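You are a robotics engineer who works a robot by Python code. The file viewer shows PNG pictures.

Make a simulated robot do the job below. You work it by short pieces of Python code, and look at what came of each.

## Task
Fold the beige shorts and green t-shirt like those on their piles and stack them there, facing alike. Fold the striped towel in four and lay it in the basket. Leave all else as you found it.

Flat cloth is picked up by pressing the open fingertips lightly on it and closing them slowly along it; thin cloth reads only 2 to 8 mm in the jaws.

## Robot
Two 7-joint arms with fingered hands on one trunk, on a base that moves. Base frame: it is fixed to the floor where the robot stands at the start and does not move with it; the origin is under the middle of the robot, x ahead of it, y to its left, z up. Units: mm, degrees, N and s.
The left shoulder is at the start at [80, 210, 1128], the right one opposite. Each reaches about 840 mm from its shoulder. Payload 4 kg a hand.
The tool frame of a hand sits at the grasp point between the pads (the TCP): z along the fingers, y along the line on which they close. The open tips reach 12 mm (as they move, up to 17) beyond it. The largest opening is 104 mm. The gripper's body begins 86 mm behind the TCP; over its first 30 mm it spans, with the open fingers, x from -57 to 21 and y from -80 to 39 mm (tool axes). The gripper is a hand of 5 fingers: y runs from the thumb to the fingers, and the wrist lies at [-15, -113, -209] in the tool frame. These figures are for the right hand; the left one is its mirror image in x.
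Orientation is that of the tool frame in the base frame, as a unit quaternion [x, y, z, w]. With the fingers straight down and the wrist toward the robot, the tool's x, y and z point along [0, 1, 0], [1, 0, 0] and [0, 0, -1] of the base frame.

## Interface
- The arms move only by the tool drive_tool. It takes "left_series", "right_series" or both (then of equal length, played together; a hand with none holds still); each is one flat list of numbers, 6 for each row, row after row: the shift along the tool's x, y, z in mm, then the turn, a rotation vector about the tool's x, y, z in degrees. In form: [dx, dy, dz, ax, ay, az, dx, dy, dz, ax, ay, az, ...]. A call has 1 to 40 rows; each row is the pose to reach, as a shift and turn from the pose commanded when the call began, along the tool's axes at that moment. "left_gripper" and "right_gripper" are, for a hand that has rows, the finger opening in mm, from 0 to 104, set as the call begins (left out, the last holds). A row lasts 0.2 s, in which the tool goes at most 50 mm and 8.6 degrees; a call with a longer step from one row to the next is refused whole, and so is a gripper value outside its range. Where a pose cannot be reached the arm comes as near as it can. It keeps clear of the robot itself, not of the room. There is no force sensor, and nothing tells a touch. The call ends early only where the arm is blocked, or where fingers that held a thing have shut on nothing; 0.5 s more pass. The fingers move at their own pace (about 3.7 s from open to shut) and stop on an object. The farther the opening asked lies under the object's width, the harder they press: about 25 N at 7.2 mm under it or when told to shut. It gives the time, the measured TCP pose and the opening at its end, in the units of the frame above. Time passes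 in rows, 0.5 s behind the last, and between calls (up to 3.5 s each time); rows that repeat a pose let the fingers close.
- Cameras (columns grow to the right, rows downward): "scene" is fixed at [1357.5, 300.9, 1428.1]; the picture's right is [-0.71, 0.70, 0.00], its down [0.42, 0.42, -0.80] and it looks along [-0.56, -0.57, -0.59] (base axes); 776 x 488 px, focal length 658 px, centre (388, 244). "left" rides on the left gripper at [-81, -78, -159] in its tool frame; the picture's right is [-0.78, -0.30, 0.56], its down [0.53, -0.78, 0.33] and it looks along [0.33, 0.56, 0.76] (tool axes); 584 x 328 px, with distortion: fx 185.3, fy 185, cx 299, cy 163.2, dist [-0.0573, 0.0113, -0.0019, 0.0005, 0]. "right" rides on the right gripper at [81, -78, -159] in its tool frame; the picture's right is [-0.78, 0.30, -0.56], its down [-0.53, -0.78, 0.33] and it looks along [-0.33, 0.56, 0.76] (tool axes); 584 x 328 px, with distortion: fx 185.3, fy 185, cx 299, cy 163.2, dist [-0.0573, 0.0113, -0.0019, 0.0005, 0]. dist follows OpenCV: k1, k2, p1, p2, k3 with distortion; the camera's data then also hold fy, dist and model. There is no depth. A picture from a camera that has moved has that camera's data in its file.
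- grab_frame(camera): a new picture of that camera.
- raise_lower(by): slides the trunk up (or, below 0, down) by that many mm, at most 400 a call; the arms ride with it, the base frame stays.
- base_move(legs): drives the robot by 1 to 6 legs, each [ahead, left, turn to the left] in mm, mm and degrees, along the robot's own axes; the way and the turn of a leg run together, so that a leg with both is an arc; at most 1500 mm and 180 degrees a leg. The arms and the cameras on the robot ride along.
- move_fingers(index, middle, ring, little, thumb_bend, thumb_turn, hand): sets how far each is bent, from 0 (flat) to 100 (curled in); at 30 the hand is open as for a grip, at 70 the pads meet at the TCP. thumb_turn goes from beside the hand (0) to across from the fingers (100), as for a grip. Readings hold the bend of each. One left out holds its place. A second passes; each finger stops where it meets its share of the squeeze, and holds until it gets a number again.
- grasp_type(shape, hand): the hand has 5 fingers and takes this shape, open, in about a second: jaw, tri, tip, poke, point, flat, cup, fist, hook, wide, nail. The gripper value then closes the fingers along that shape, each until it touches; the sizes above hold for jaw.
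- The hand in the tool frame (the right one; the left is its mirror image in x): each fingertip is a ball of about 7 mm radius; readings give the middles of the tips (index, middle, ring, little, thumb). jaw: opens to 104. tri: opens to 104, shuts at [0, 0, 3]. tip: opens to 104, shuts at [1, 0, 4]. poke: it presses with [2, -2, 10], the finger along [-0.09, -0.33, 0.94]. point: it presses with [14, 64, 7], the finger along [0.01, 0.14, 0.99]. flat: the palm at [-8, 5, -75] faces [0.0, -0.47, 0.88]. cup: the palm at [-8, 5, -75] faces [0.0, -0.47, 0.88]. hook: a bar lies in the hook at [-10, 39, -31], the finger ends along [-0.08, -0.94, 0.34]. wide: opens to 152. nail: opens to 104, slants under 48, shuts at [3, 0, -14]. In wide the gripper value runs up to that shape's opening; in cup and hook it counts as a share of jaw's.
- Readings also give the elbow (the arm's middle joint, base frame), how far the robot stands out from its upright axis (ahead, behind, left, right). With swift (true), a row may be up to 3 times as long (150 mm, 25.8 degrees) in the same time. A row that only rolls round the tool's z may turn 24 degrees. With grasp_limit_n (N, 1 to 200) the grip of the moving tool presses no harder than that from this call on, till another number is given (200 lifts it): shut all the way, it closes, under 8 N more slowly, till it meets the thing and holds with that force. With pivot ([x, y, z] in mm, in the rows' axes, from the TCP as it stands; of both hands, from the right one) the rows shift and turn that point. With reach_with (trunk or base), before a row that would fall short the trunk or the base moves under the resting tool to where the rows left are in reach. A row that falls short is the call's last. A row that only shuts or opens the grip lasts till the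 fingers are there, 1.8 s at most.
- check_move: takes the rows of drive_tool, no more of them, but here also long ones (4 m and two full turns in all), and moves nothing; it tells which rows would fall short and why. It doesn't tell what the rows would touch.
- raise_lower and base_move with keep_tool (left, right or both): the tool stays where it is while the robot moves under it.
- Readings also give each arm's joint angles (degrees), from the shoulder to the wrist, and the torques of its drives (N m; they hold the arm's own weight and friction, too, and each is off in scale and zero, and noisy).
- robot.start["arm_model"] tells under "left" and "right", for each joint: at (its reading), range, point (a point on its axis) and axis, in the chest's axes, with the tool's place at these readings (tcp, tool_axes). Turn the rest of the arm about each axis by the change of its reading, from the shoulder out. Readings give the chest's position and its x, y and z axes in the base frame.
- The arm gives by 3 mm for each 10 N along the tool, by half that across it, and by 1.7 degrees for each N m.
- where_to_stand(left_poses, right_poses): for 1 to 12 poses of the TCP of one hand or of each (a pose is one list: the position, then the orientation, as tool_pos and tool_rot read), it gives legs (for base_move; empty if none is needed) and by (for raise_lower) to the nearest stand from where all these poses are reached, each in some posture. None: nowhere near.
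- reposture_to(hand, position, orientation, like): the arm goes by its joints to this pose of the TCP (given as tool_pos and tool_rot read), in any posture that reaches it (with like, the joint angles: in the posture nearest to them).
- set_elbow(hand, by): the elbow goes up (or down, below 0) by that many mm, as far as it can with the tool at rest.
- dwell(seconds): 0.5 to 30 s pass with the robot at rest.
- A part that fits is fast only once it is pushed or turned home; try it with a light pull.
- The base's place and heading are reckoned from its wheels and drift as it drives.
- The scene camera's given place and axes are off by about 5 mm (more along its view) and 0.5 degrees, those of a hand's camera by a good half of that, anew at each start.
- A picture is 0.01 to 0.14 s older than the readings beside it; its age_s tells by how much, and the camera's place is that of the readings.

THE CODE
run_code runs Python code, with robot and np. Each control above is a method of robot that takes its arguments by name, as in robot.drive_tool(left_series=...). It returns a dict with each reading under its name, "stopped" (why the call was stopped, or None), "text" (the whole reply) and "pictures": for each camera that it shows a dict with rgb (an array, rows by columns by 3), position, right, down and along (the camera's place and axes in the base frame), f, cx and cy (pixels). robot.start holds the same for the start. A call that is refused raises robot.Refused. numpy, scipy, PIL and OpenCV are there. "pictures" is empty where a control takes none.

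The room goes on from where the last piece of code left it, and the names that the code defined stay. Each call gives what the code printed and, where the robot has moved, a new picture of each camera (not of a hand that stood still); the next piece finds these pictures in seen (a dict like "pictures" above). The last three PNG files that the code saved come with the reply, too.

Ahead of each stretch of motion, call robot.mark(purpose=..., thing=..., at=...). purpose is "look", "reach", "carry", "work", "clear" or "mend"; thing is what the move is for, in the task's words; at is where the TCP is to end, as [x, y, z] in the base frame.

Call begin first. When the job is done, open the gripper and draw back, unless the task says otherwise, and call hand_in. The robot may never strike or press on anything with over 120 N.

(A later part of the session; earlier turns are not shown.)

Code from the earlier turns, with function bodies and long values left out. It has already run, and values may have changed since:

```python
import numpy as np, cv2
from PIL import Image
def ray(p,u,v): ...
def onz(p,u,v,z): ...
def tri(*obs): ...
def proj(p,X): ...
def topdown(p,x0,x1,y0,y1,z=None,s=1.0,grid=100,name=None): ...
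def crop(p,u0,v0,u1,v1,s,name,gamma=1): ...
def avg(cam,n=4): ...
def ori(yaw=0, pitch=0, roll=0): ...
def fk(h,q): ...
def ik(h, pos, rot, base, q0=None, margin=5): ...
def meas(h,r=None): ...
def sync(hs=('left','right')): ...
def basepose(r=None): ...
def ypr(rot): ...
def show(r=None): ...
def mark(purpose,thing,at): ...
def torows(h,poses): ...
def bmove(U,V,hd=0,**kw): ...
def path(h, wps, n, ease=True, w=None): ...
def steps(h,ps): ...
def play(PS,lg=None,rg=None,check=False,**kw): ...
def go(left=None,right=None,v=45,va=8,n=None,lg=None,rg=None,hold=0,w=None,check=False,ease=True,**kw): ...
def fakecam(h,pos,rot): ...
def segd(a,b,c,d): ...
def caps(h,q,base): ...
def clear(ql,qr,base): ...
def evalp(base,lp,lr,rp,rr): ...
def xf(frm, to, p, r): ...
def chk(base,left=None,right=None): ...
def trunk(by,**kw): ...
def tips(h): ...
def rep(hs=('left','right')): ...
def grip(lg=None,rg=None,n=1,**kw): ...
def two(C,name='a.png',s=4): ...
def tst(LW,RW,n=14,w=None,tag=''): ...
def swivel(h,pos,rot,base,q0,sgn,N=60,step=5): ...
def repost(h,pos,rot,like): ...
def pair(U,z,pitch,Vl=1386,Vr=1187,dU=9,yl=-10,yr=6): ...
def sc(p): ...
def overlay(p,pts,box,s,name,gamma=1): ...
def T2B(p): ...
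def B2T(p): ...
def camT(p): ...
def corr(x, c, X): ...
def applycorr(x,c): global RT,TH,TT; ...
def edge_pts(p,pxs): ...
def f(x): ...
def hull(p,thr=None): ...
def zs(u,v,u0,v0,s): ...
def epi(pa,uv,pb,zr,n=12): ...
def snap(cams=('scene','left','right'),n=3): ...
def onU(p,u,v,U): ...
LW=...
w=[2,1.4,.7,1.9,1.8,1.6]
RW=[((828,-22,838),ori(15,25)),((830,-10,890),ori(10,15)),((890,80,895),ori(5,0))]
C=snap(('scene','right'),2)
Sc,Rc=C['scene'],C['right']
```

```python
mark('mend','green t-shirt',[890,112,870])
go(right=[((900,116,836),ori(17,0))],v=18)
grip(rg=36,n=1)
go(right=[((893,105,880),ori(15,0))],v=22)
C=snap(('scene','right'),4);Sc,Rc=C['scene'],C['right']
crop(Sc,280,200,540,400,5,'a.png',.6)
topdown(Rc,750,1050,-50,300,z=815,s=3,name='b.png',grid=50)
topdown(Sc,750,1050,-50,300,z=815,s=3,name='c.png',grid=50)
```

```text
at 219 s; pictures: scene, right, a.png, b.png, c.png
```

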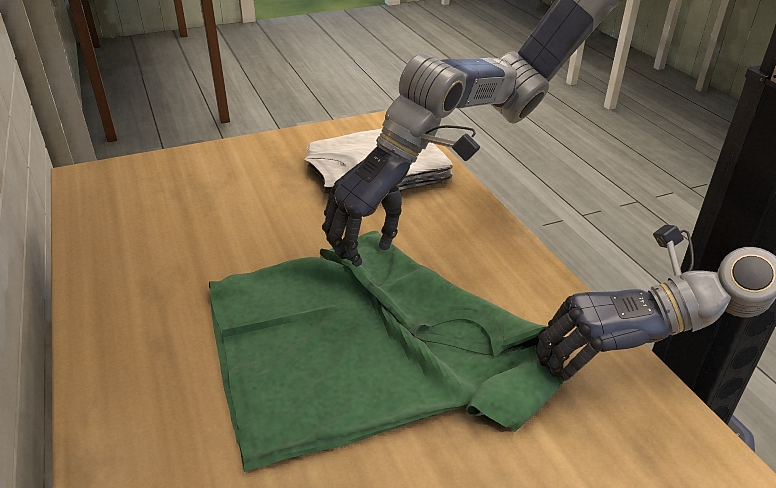

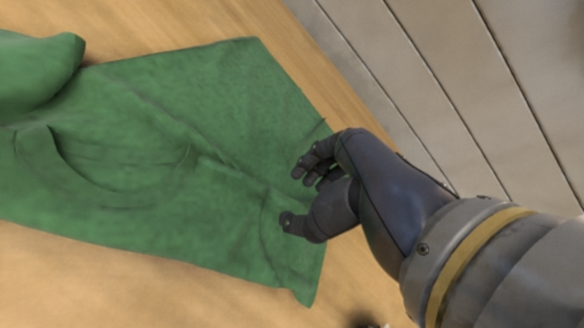

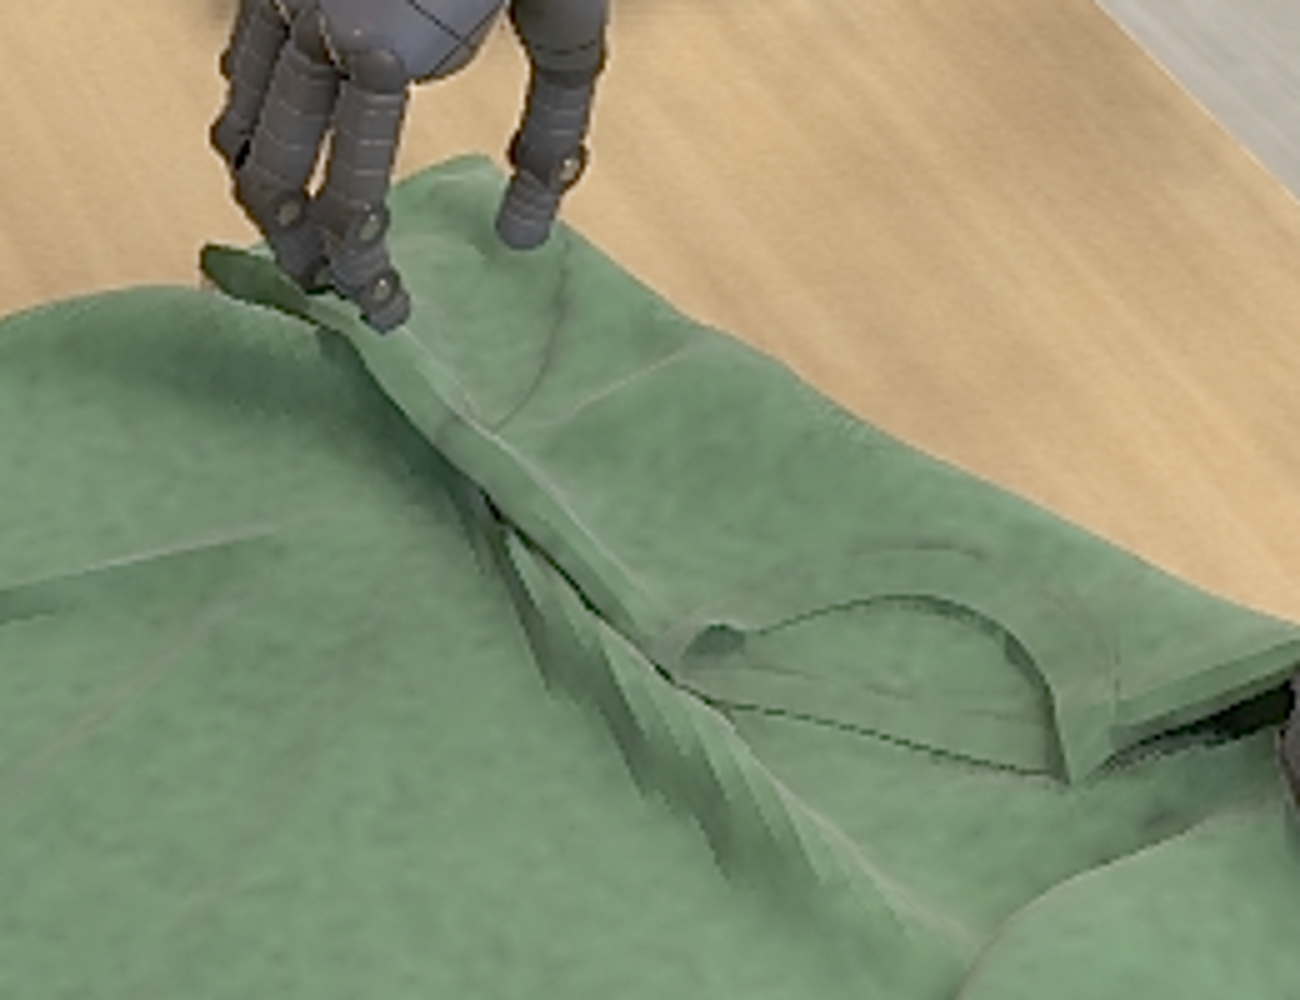

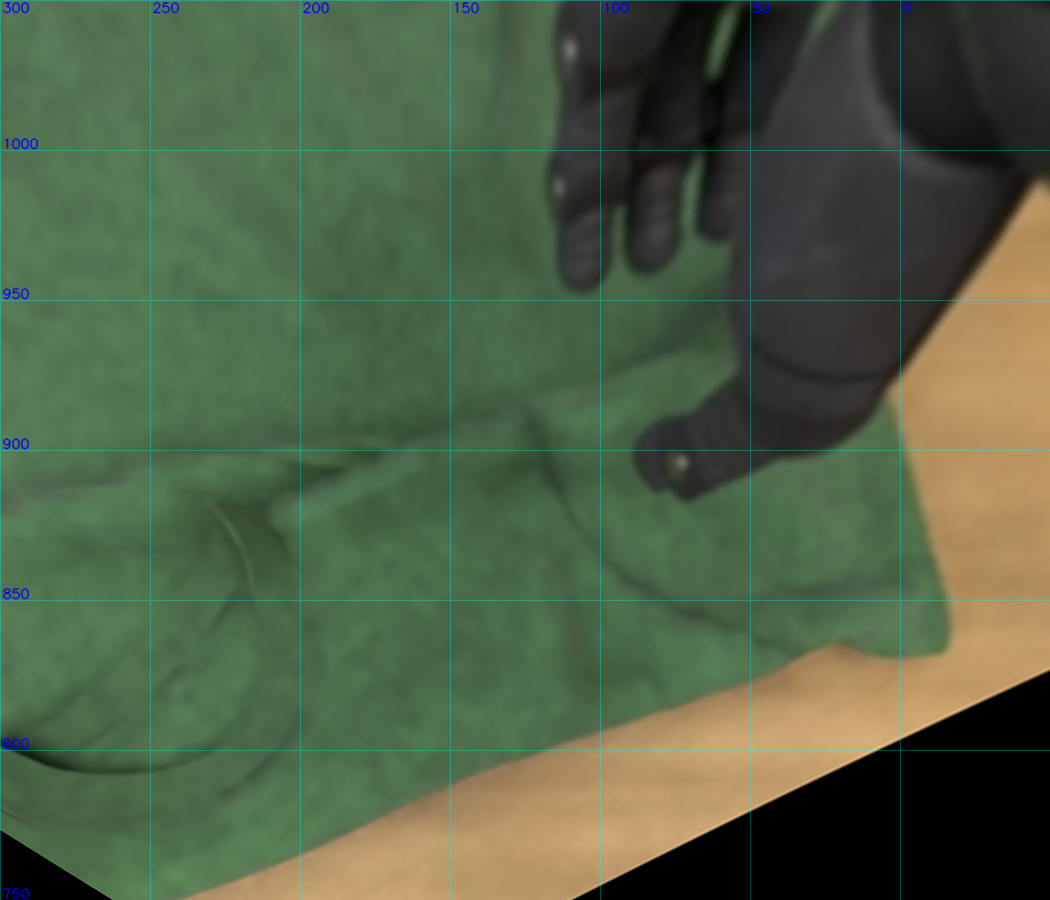

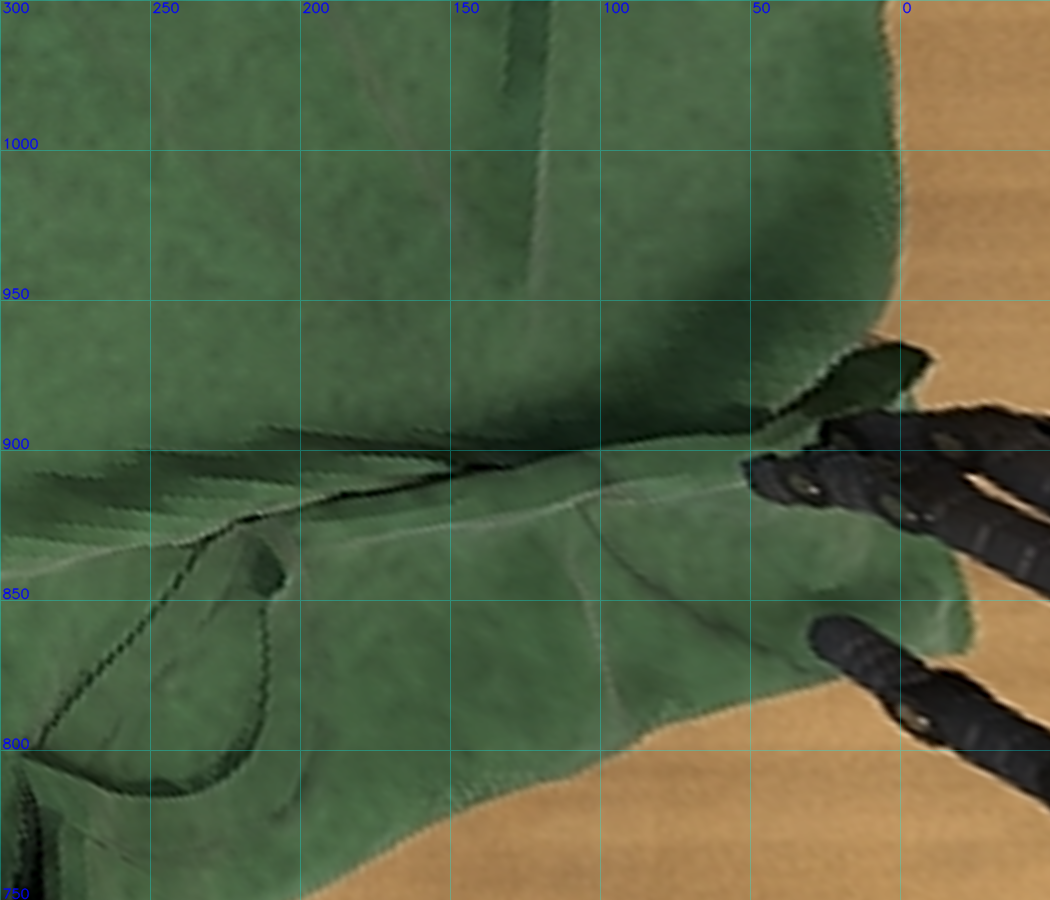

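```python
def tdpx(p,U,V,z): 
    u,v=proj(p,np.array([U,V,z],float));return float(u),float(v)
for a,b_ in[((897,106),(912,125)),((885,108),(905,120)),((855,98),(865,100)),((833,40),(838,45))]:
    x,e=tri((Sc,*tdpx(Sc,*a,815)),(Rc,*tdpx(Rc,*b_,815)));print(x.round(),np.round(e,1))
overlay(Sc,tips('right'),(320,220,430,330),11,'a.png',.5)
crop(Rc,190,130,320,260,9,'b.png',.8)
```

```text
[904. 127. 833.] [1.2 1.2]
[894. 125. 833.] [2.5 2.5]
[860. 104. 823.] [2.7 2.7]
[837.  49. 822.] [0.1 0.1]
at 219 s; pictures: a.png, b.png
```

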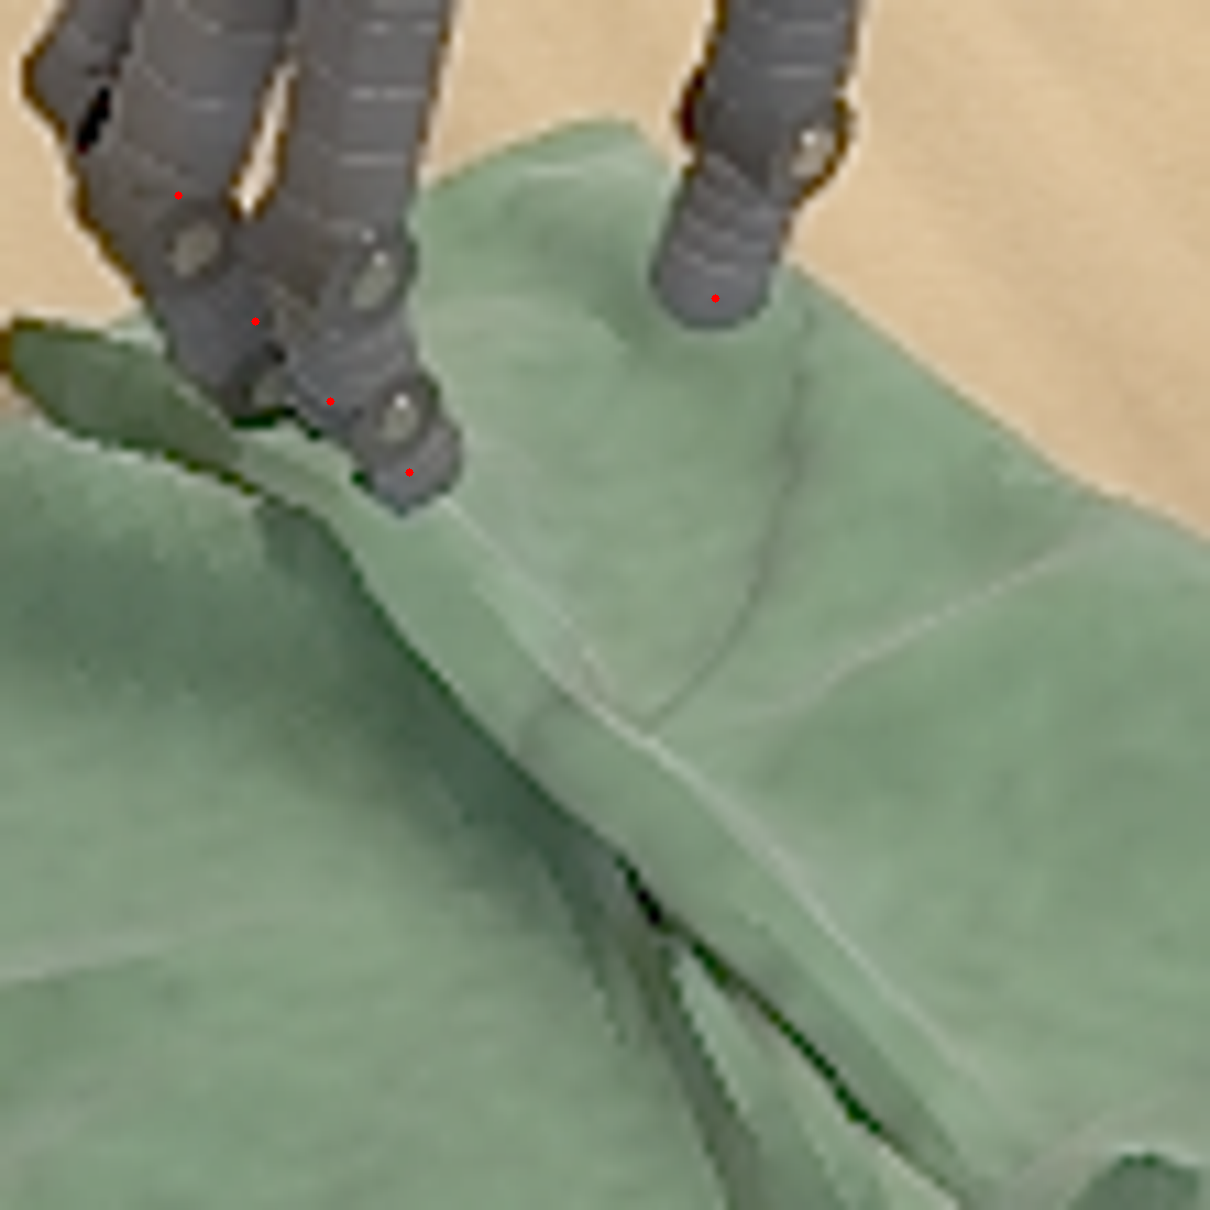

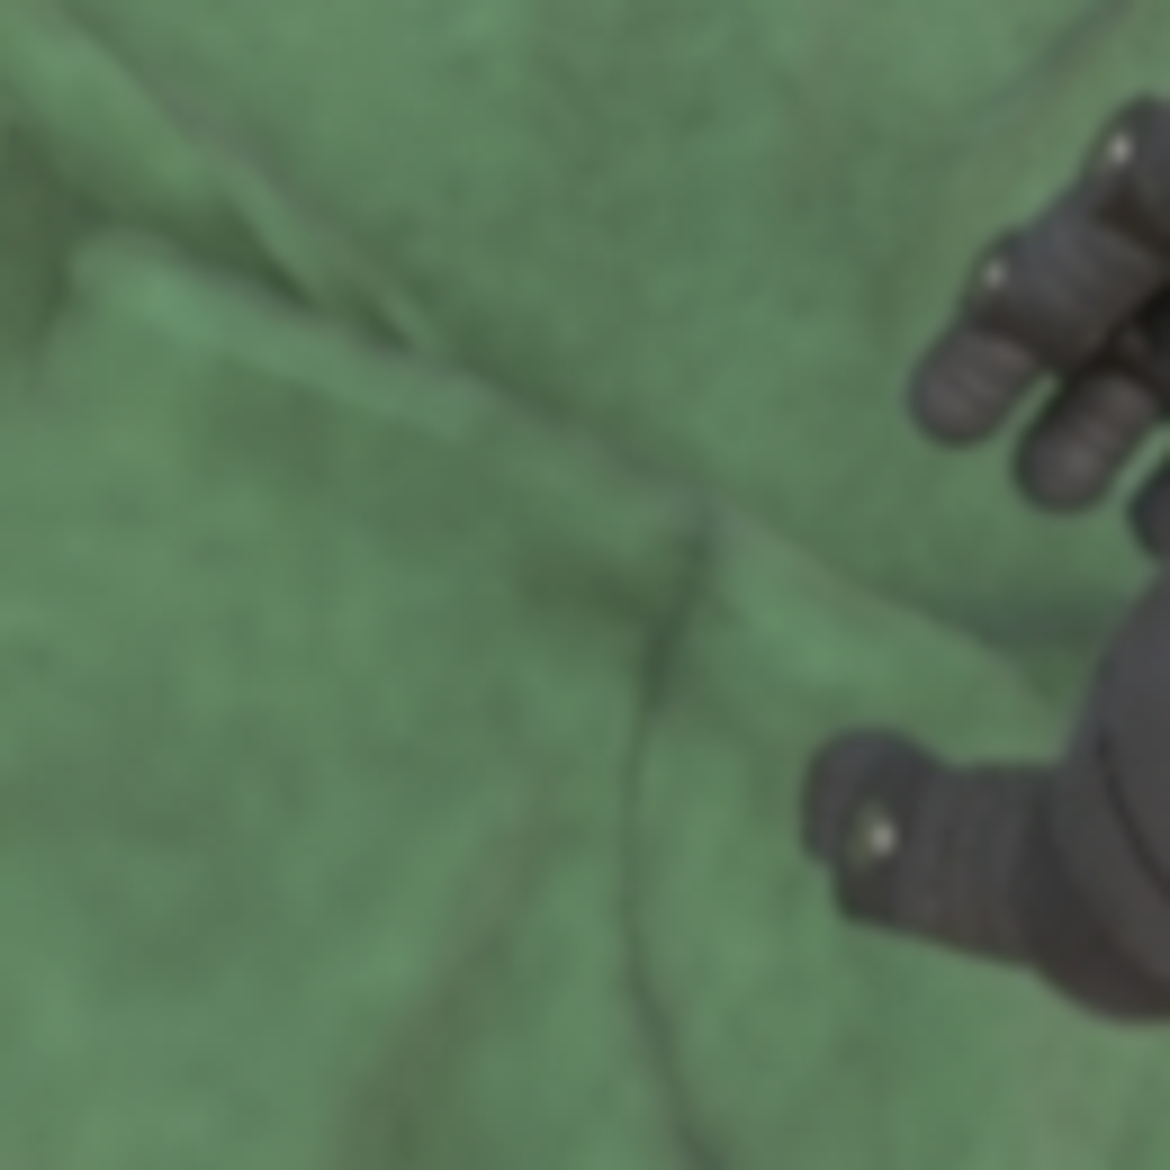

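```python
mark('reach','green t-shirt',[897,114,830])
go(right=[((897,114,850),ori(15)),((897,114,830),ori(15))],v=20)
grip(rg=0,n=2);rep(['right'])
mark('work','green t-shirt',[740,20,835])
go(right=[((878,105,875),ori(15,5))],v=18)
C=snap(('scene','right'),2);Sc,Rc=C['scene'],C['right']
crop(Sc,280,200,540,400,5,'a.png',.6)
```

```text
right cmd z 830.0 d [ 0.4  0.7 -0.4] open 0.0 tipz [817.  818.7 822.8 835.2 819.4] bend [66.0, 71.0, 72.0, 72.0, 70.0, 100.0] tq [0.61, 12.27, 1.68, 6.02, -0.29, 0.7, -0.18]
at 226 s; pictures: scene, right, a.png
```

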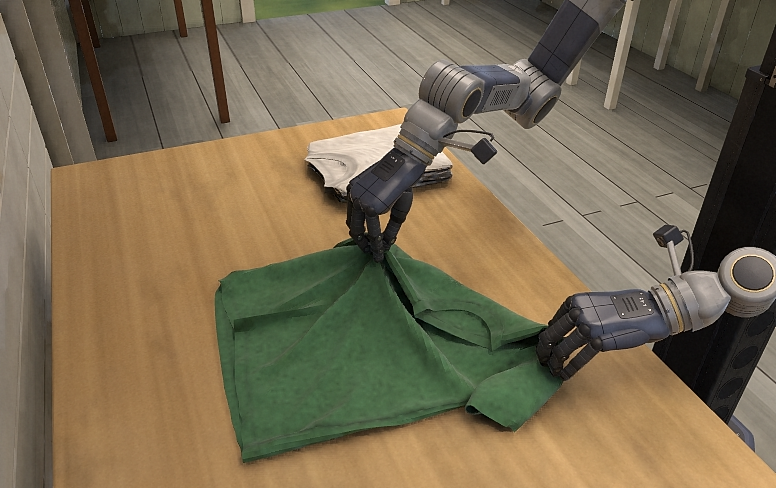

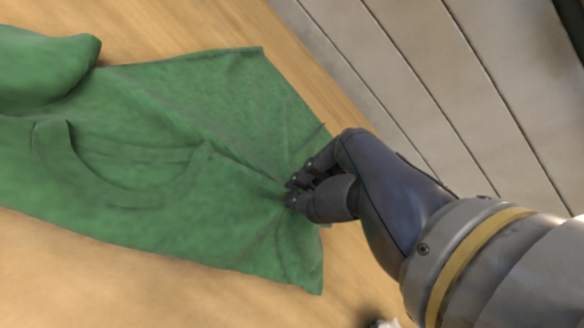

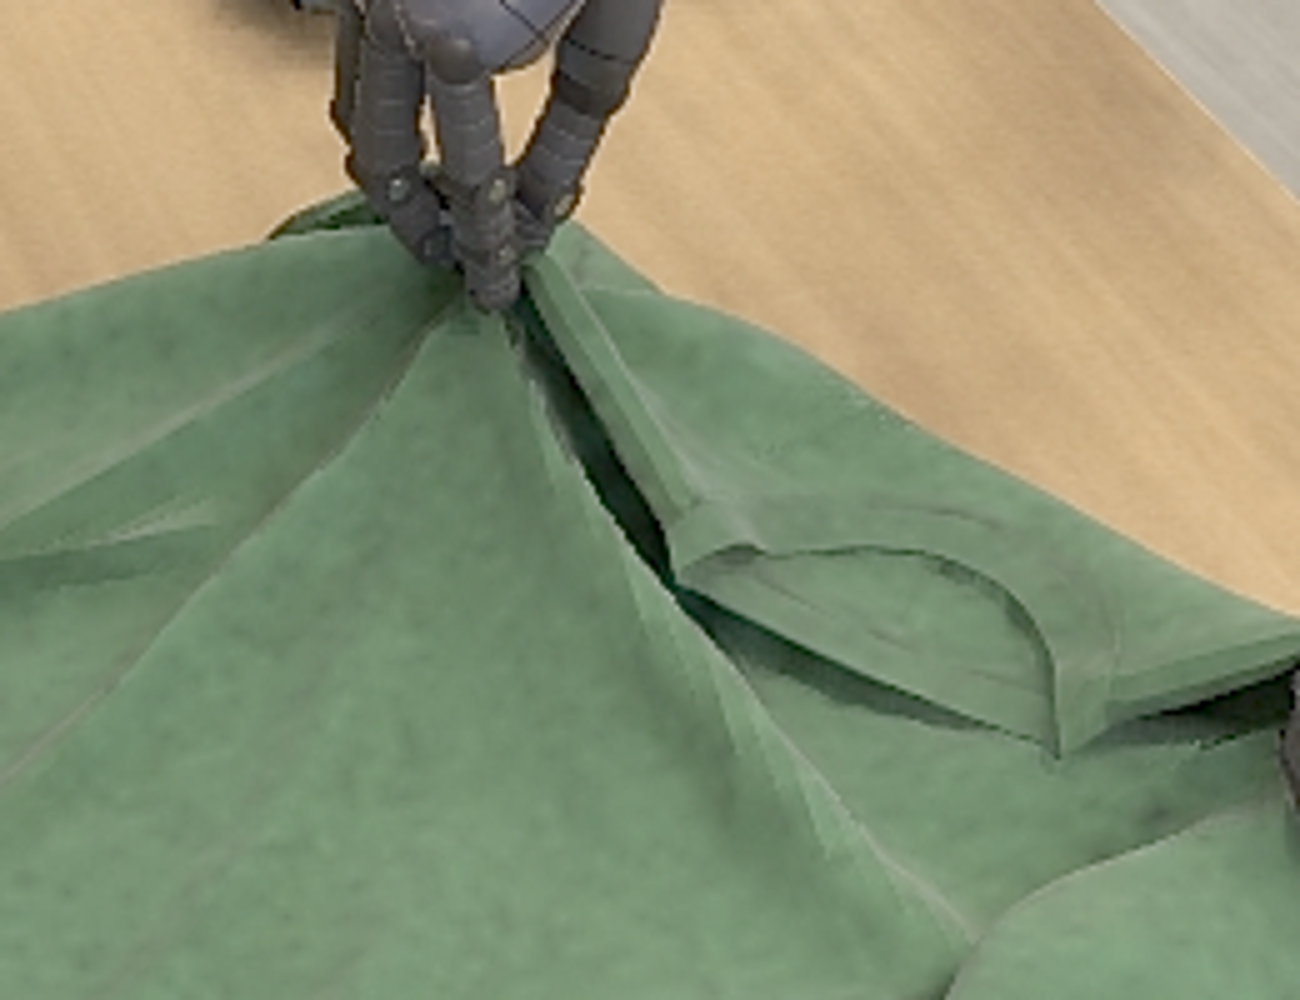

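```python
mark('mend','green t-shirt',[900,-10,870])
go(right=[((892,110,842),ori(15,0))],v=18)
grip(rg=36,n=1)
go(right=[((888,95,880),ori(12,0)),((885,-20,890),ori(0,0))],v=30,rg=44)
C=snap(('scene','right'),4);Sc,Rc=C['scene'],C['right']
crop(Sc,280,200,540,400,5,'a.png',.6)
topdown(Rc,750,1050,-100,250,z=815,s=3,name='b.png',grid=50)
topdown(Sc,750,1050,-100,250,z=815,s=3,name='c.png',grid=50)
```

```text
at 231 s; pictures: scene, right, a.png, b.png, c.png
```

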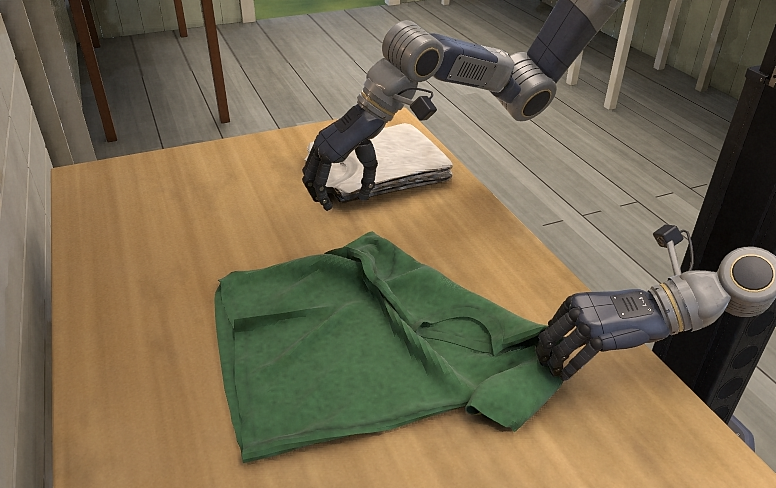

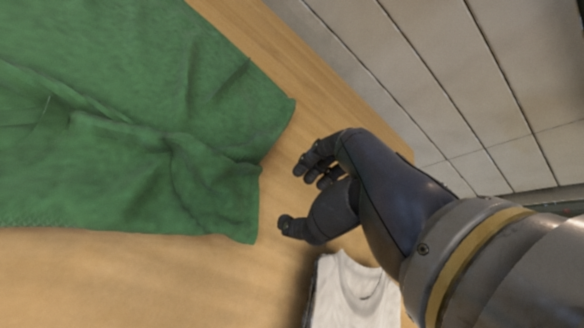

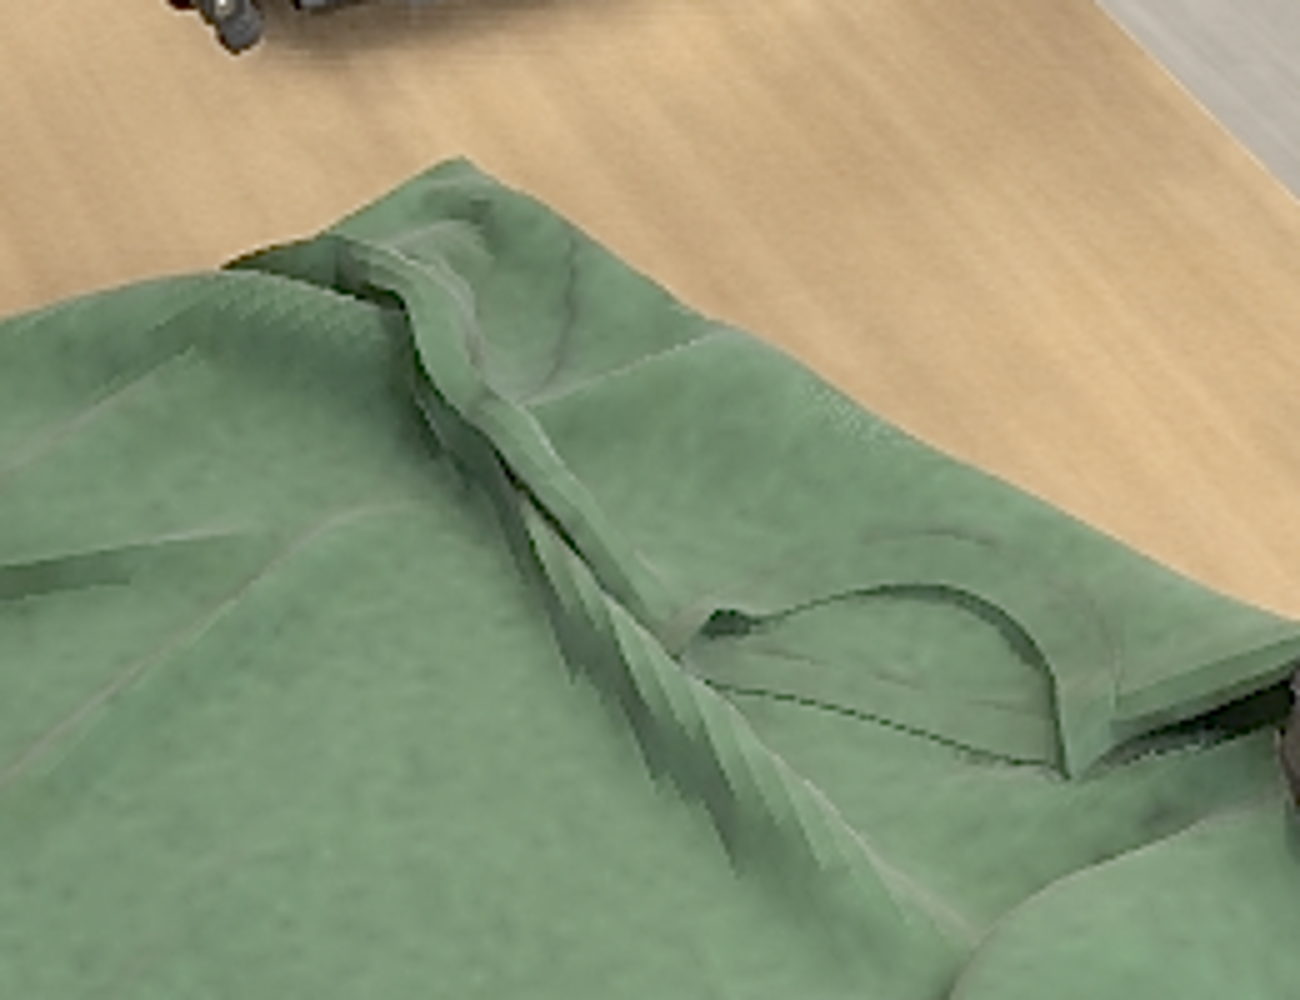

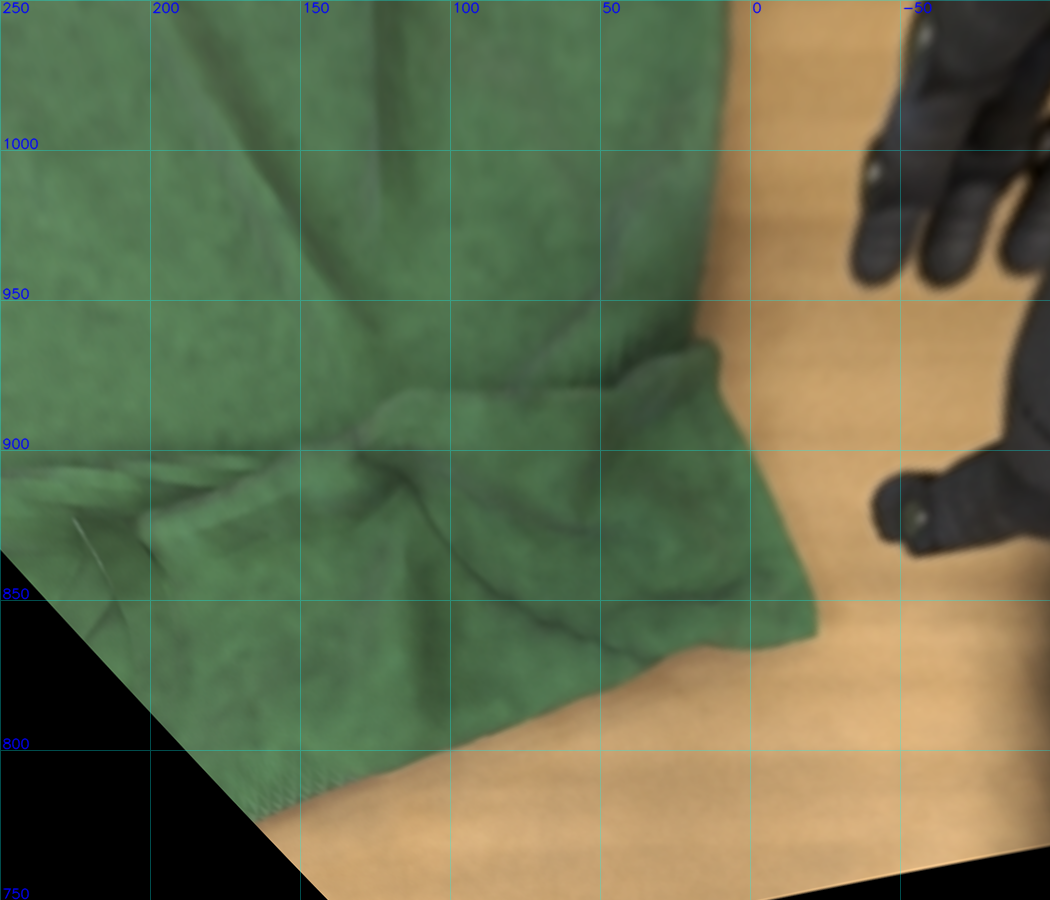

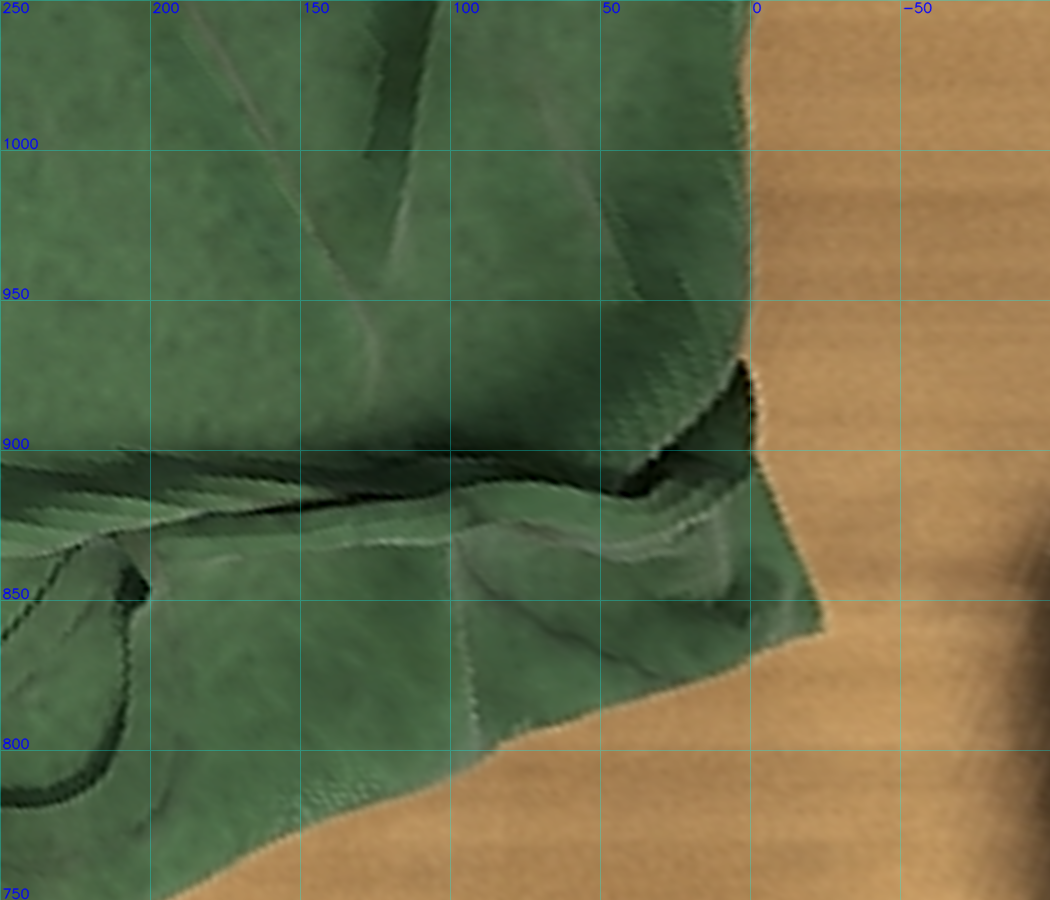

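```python
for a,b_ in[((930,3),(935,14)),((884,40),(920,45)),((884,97),(902,132)),((889,75),(920,110)),((872,200),(878,203)),((840,-24),(838,-22))]:
    x,e=tri((Sc,*tdpx(Sc,*a,815)),(Rc,*tdpx(Rc,*b_,815)));print(x.round(),np.round(e,1))
crop(Sc,310,220,450,360,9,'a.png',.45)
crop(Rc,60,70,280,260,6,'b.png',.8)
C2=snap(('left',),3);crop(C2['left'],260,20,520,240,5,'c.png',.7)
```

```text
[932.  15. 823.] [1.4 1.4]
[899.  53. 836.] [11.5 11.5]
[893. 124. 839.] [1.1 1.1]
[903. 106. 844.] [3.1 3.1]
[875. 202. 818.] [2.1 2.1]
[839. -23. 815.] [1.3 1.3]
at 231 s; pictures: a.png, b.png, c.png
```

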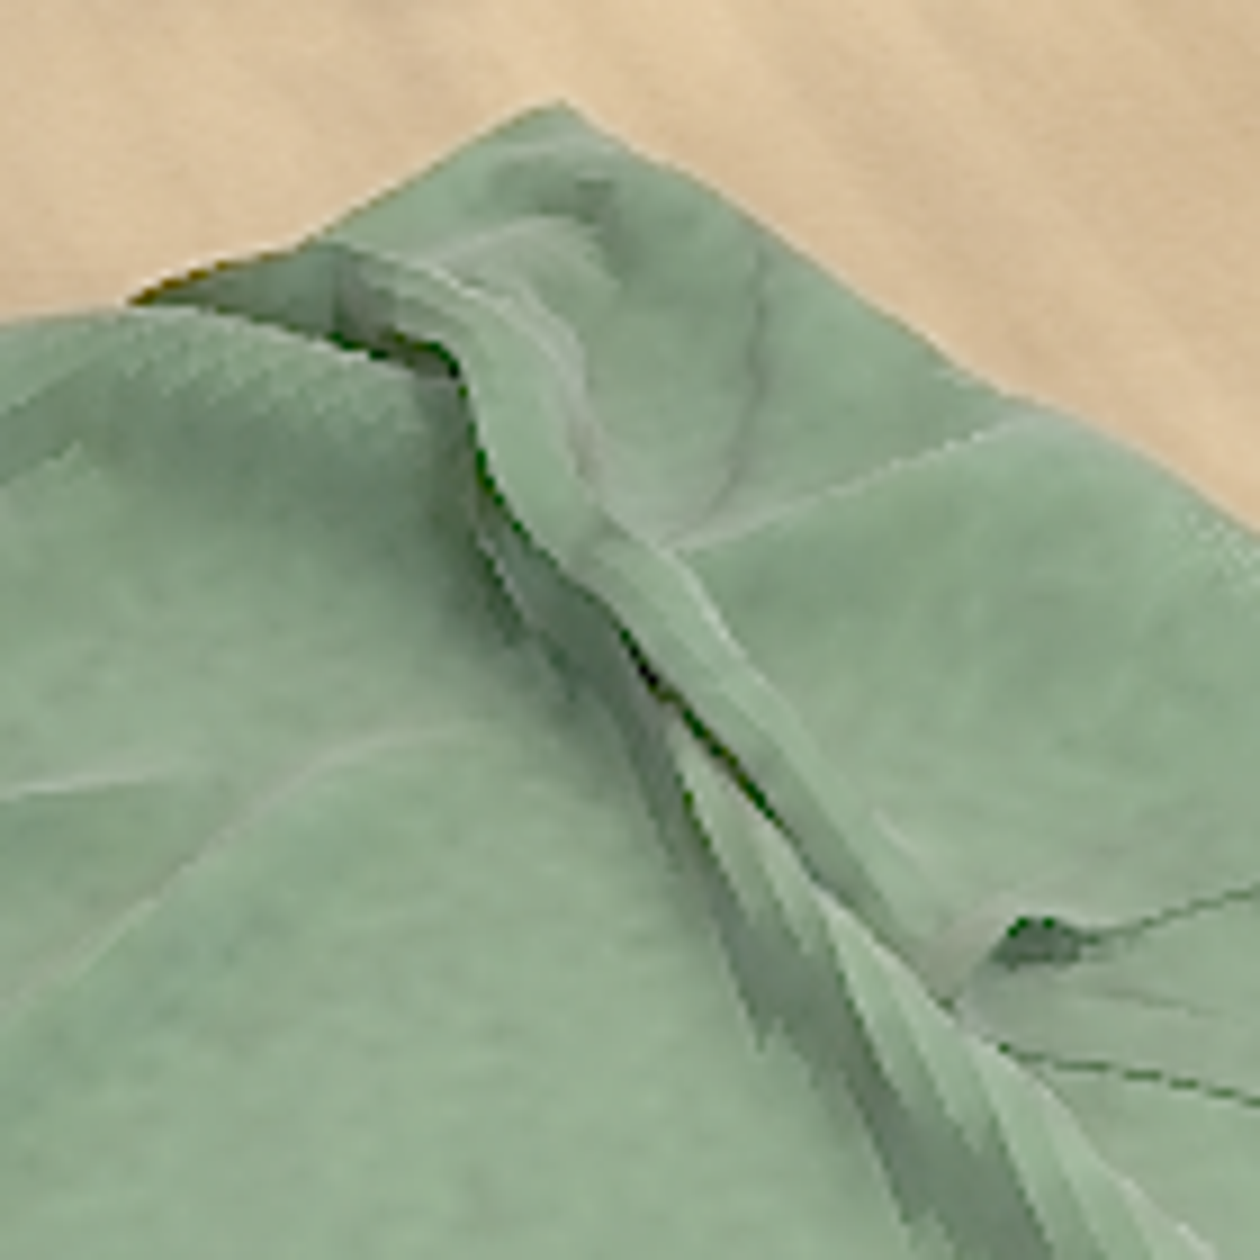

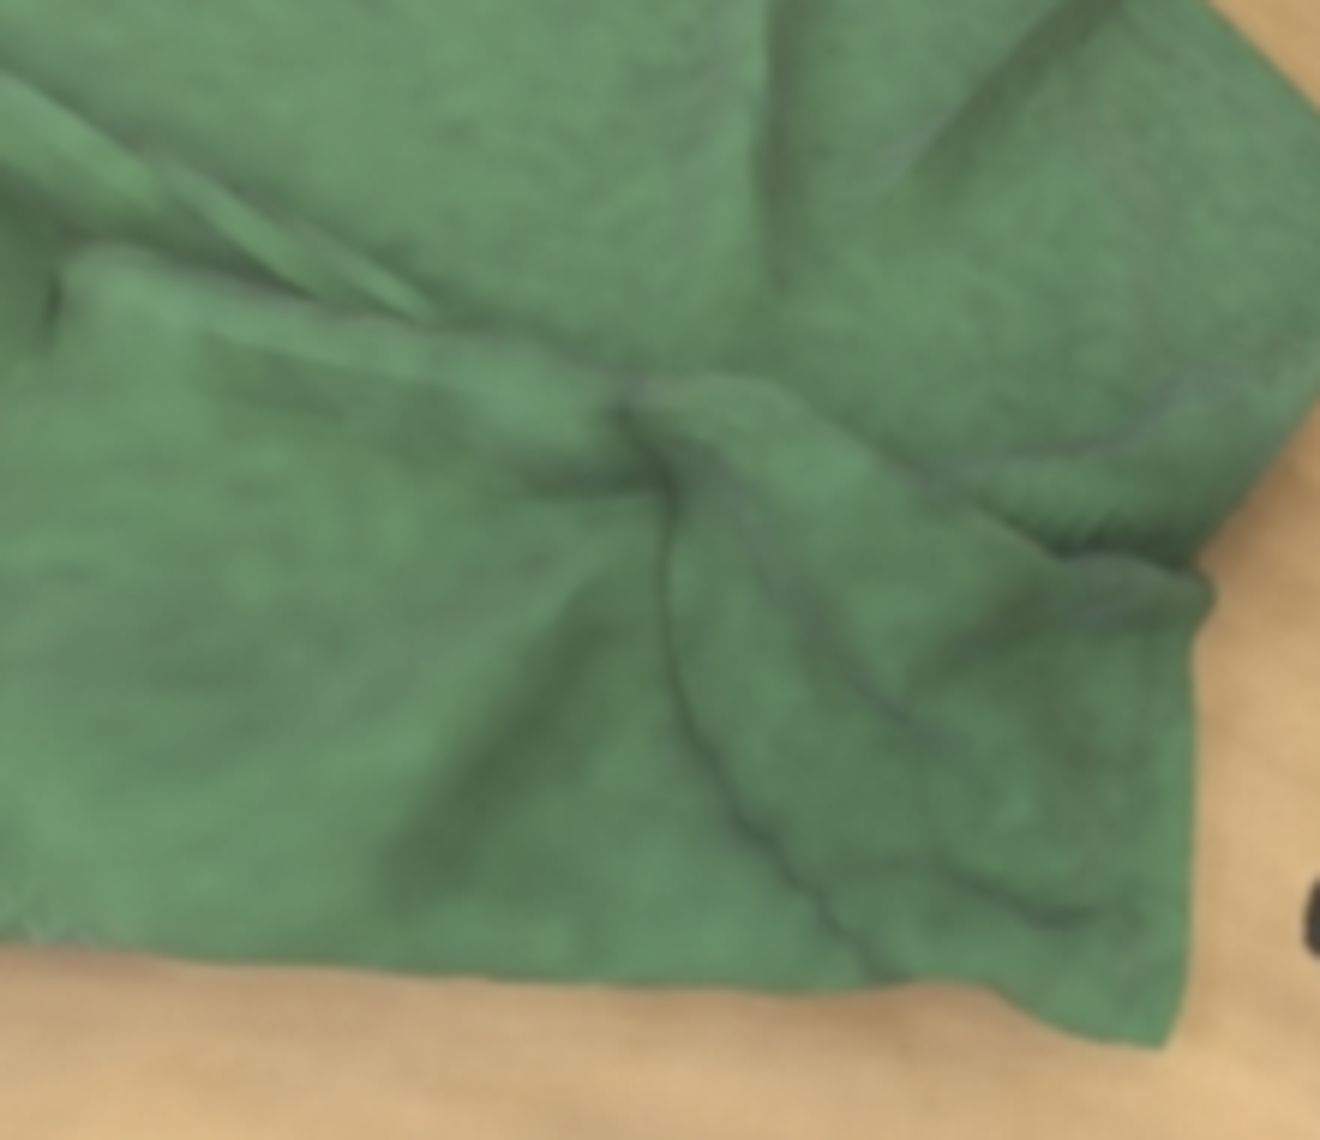

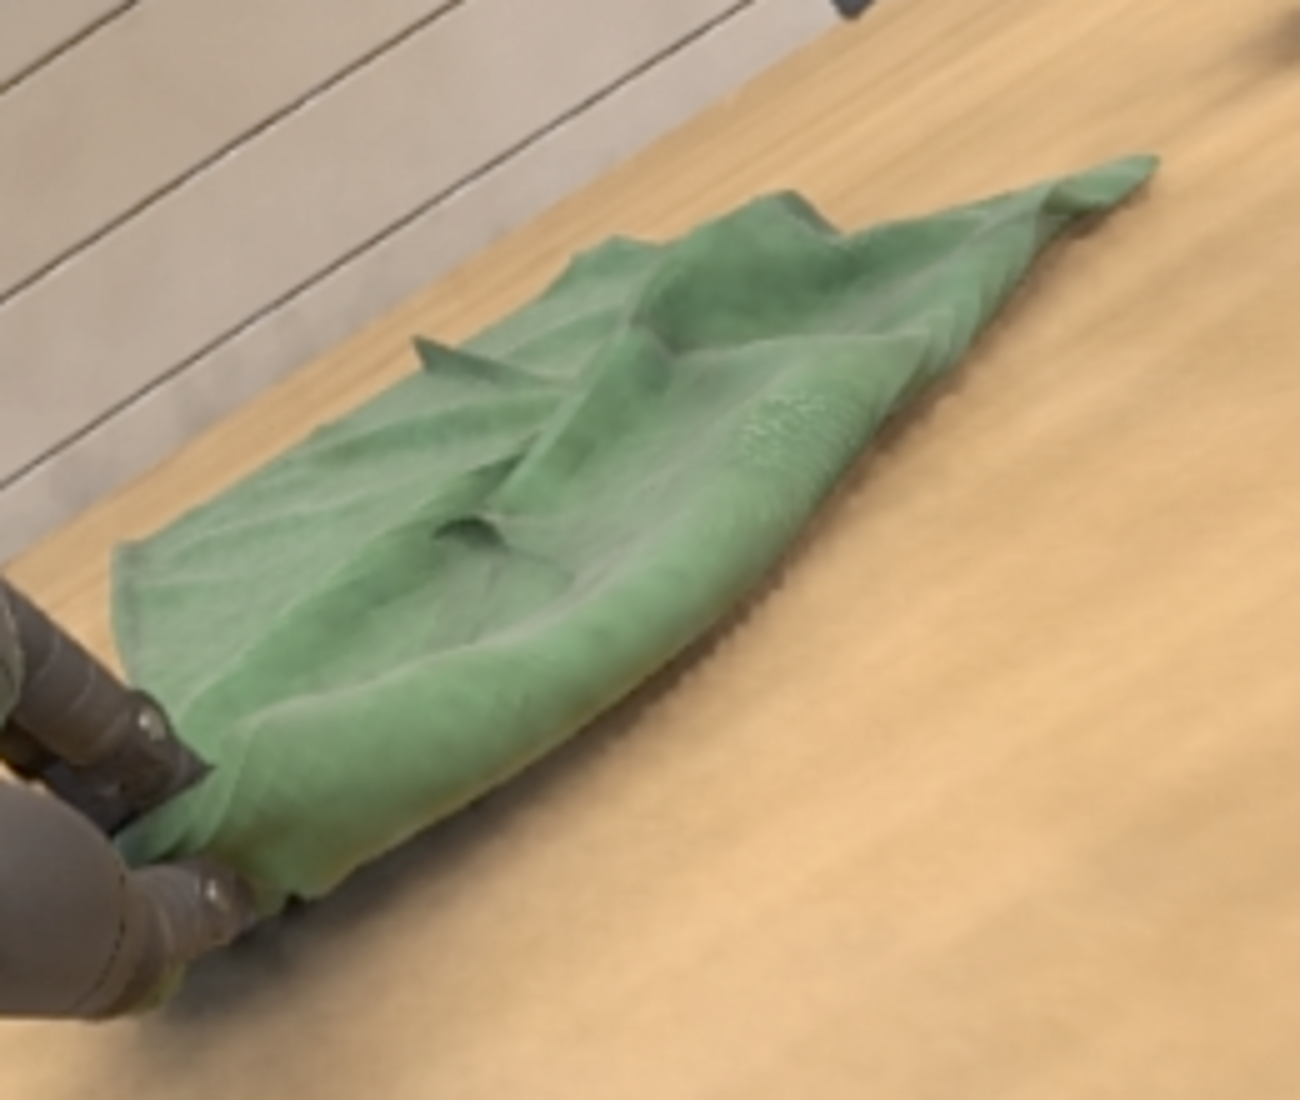

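```python
def attip(p,rot,tip=(-3,59,4)): return (np.array(p,float)-rot.apply(tip),rot)
o=ori(18,-18)
mark('work','green t-shirt',attip((715,25,816),o)[0])
RW=[attip((950,90,890),o),attip((945,103,826),o)]
go(right=RW,v=30,rg=104,w=[2,1.2])
RW=[attip((895,88,829),o),attip((810,58,824),o),attip((740,35,816),o),attip((690,18,816),o),attip((690,10,880),ori(10,-5))]
if tst(None,RW,20): go(right=RW,v=20);show()
C=snap(('scene','right'),4);Sc,Rc=C['scene'],C['right']
topdown(Sc,600,1200,-150,450,z=808,s=2,name='b.png',grid=50)
```

```text
every row is in reach
t 239.1 stopped None base [3.0110e+02 1.5670e+02 1.0000e-01 1.2274e+03]
  left [741.6 333.  834.8] [-10.   29.6 -10. ] open 0.0 elbow [ 307.  576. 1021.] q [106, 44, -137, 107, -29, -13, 72] d [-0.4  1.  -0.2]
  right [632.2   4.6 889. ] [ 9.8 -4.9 -0.1] open 96.3 elbow [288.  13. 949.] q [41, -19, -41, 133, -5, -87, -16] d [ 0.3  1.8 -0.1]
at 244 s; pictures: scene, right, b.png
```

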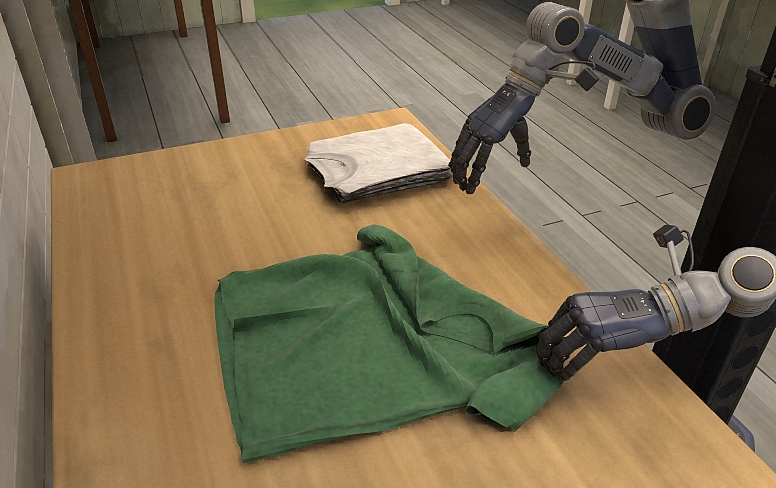

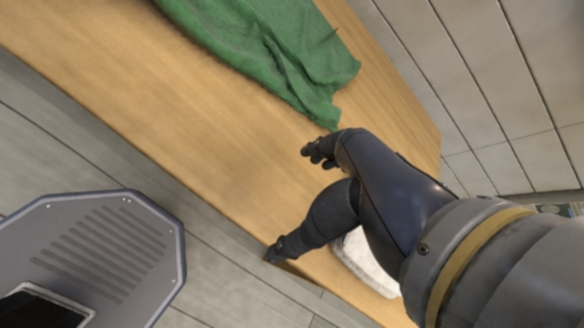

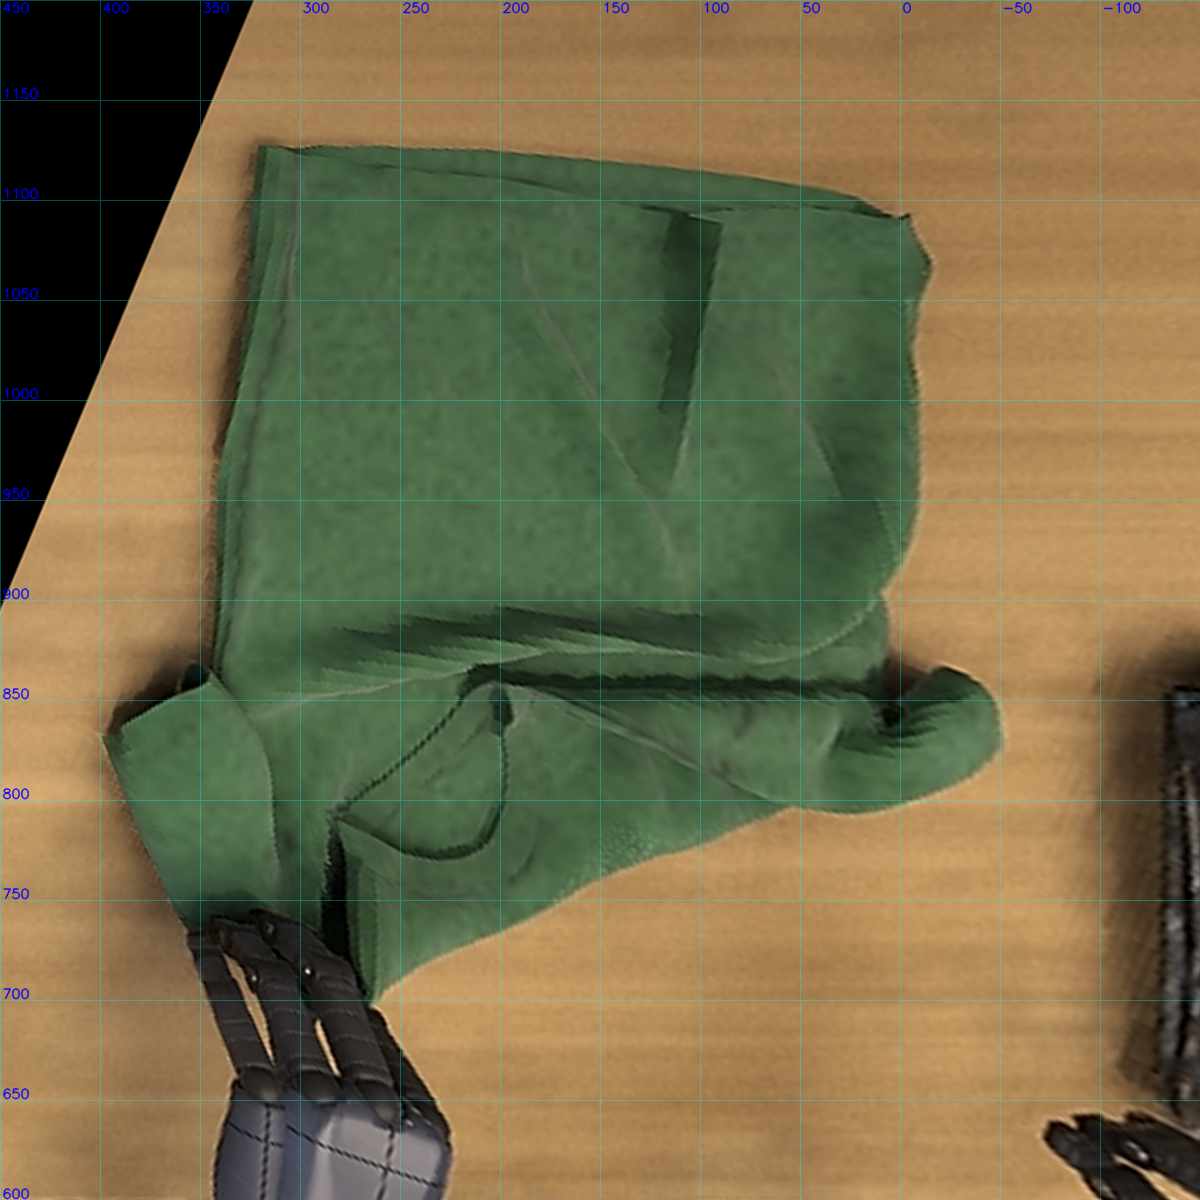

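```python
mark('reach','green t-shirt',[790,0,900])
go(right=[((790,-10,905),ori(5,0))],v=35,rg=36);show()
C=snap(n=4);Sc,Rc,Lc=C['scene'],C['right'],C['left']
crop(Sc,330,200,480,350,8,'a.png',.45)
crop(Rc,80,40,330,270,5,'b.png',.8)
crop(Lc,330,20,510,160,7,'c.png',.7)
```

```text
t 246.8 stopped None base [3.0100e+02 1.5670e+02 1.0000e-01 1.2274e+03]
  left [741.8 332.6 834.9] [-10.   29.6 -10. ] open 0.0 elbow [ 306.  576. 1021.] q [106, 44, -137, 107, -29, -13, 72] d [-0.2  0.6 -0.1]
  right [790.8  -9.3 904.8] [ 5.2 -0.1 -0.1] open 36.1 elbow [ 446. -116.  941.] q [37, 20, -47, 109, 10, -85, 11] d [ 0.8  0.7 -0.2]
at 247 s; pictures: scene, right, a.png, b.png, c.png
```

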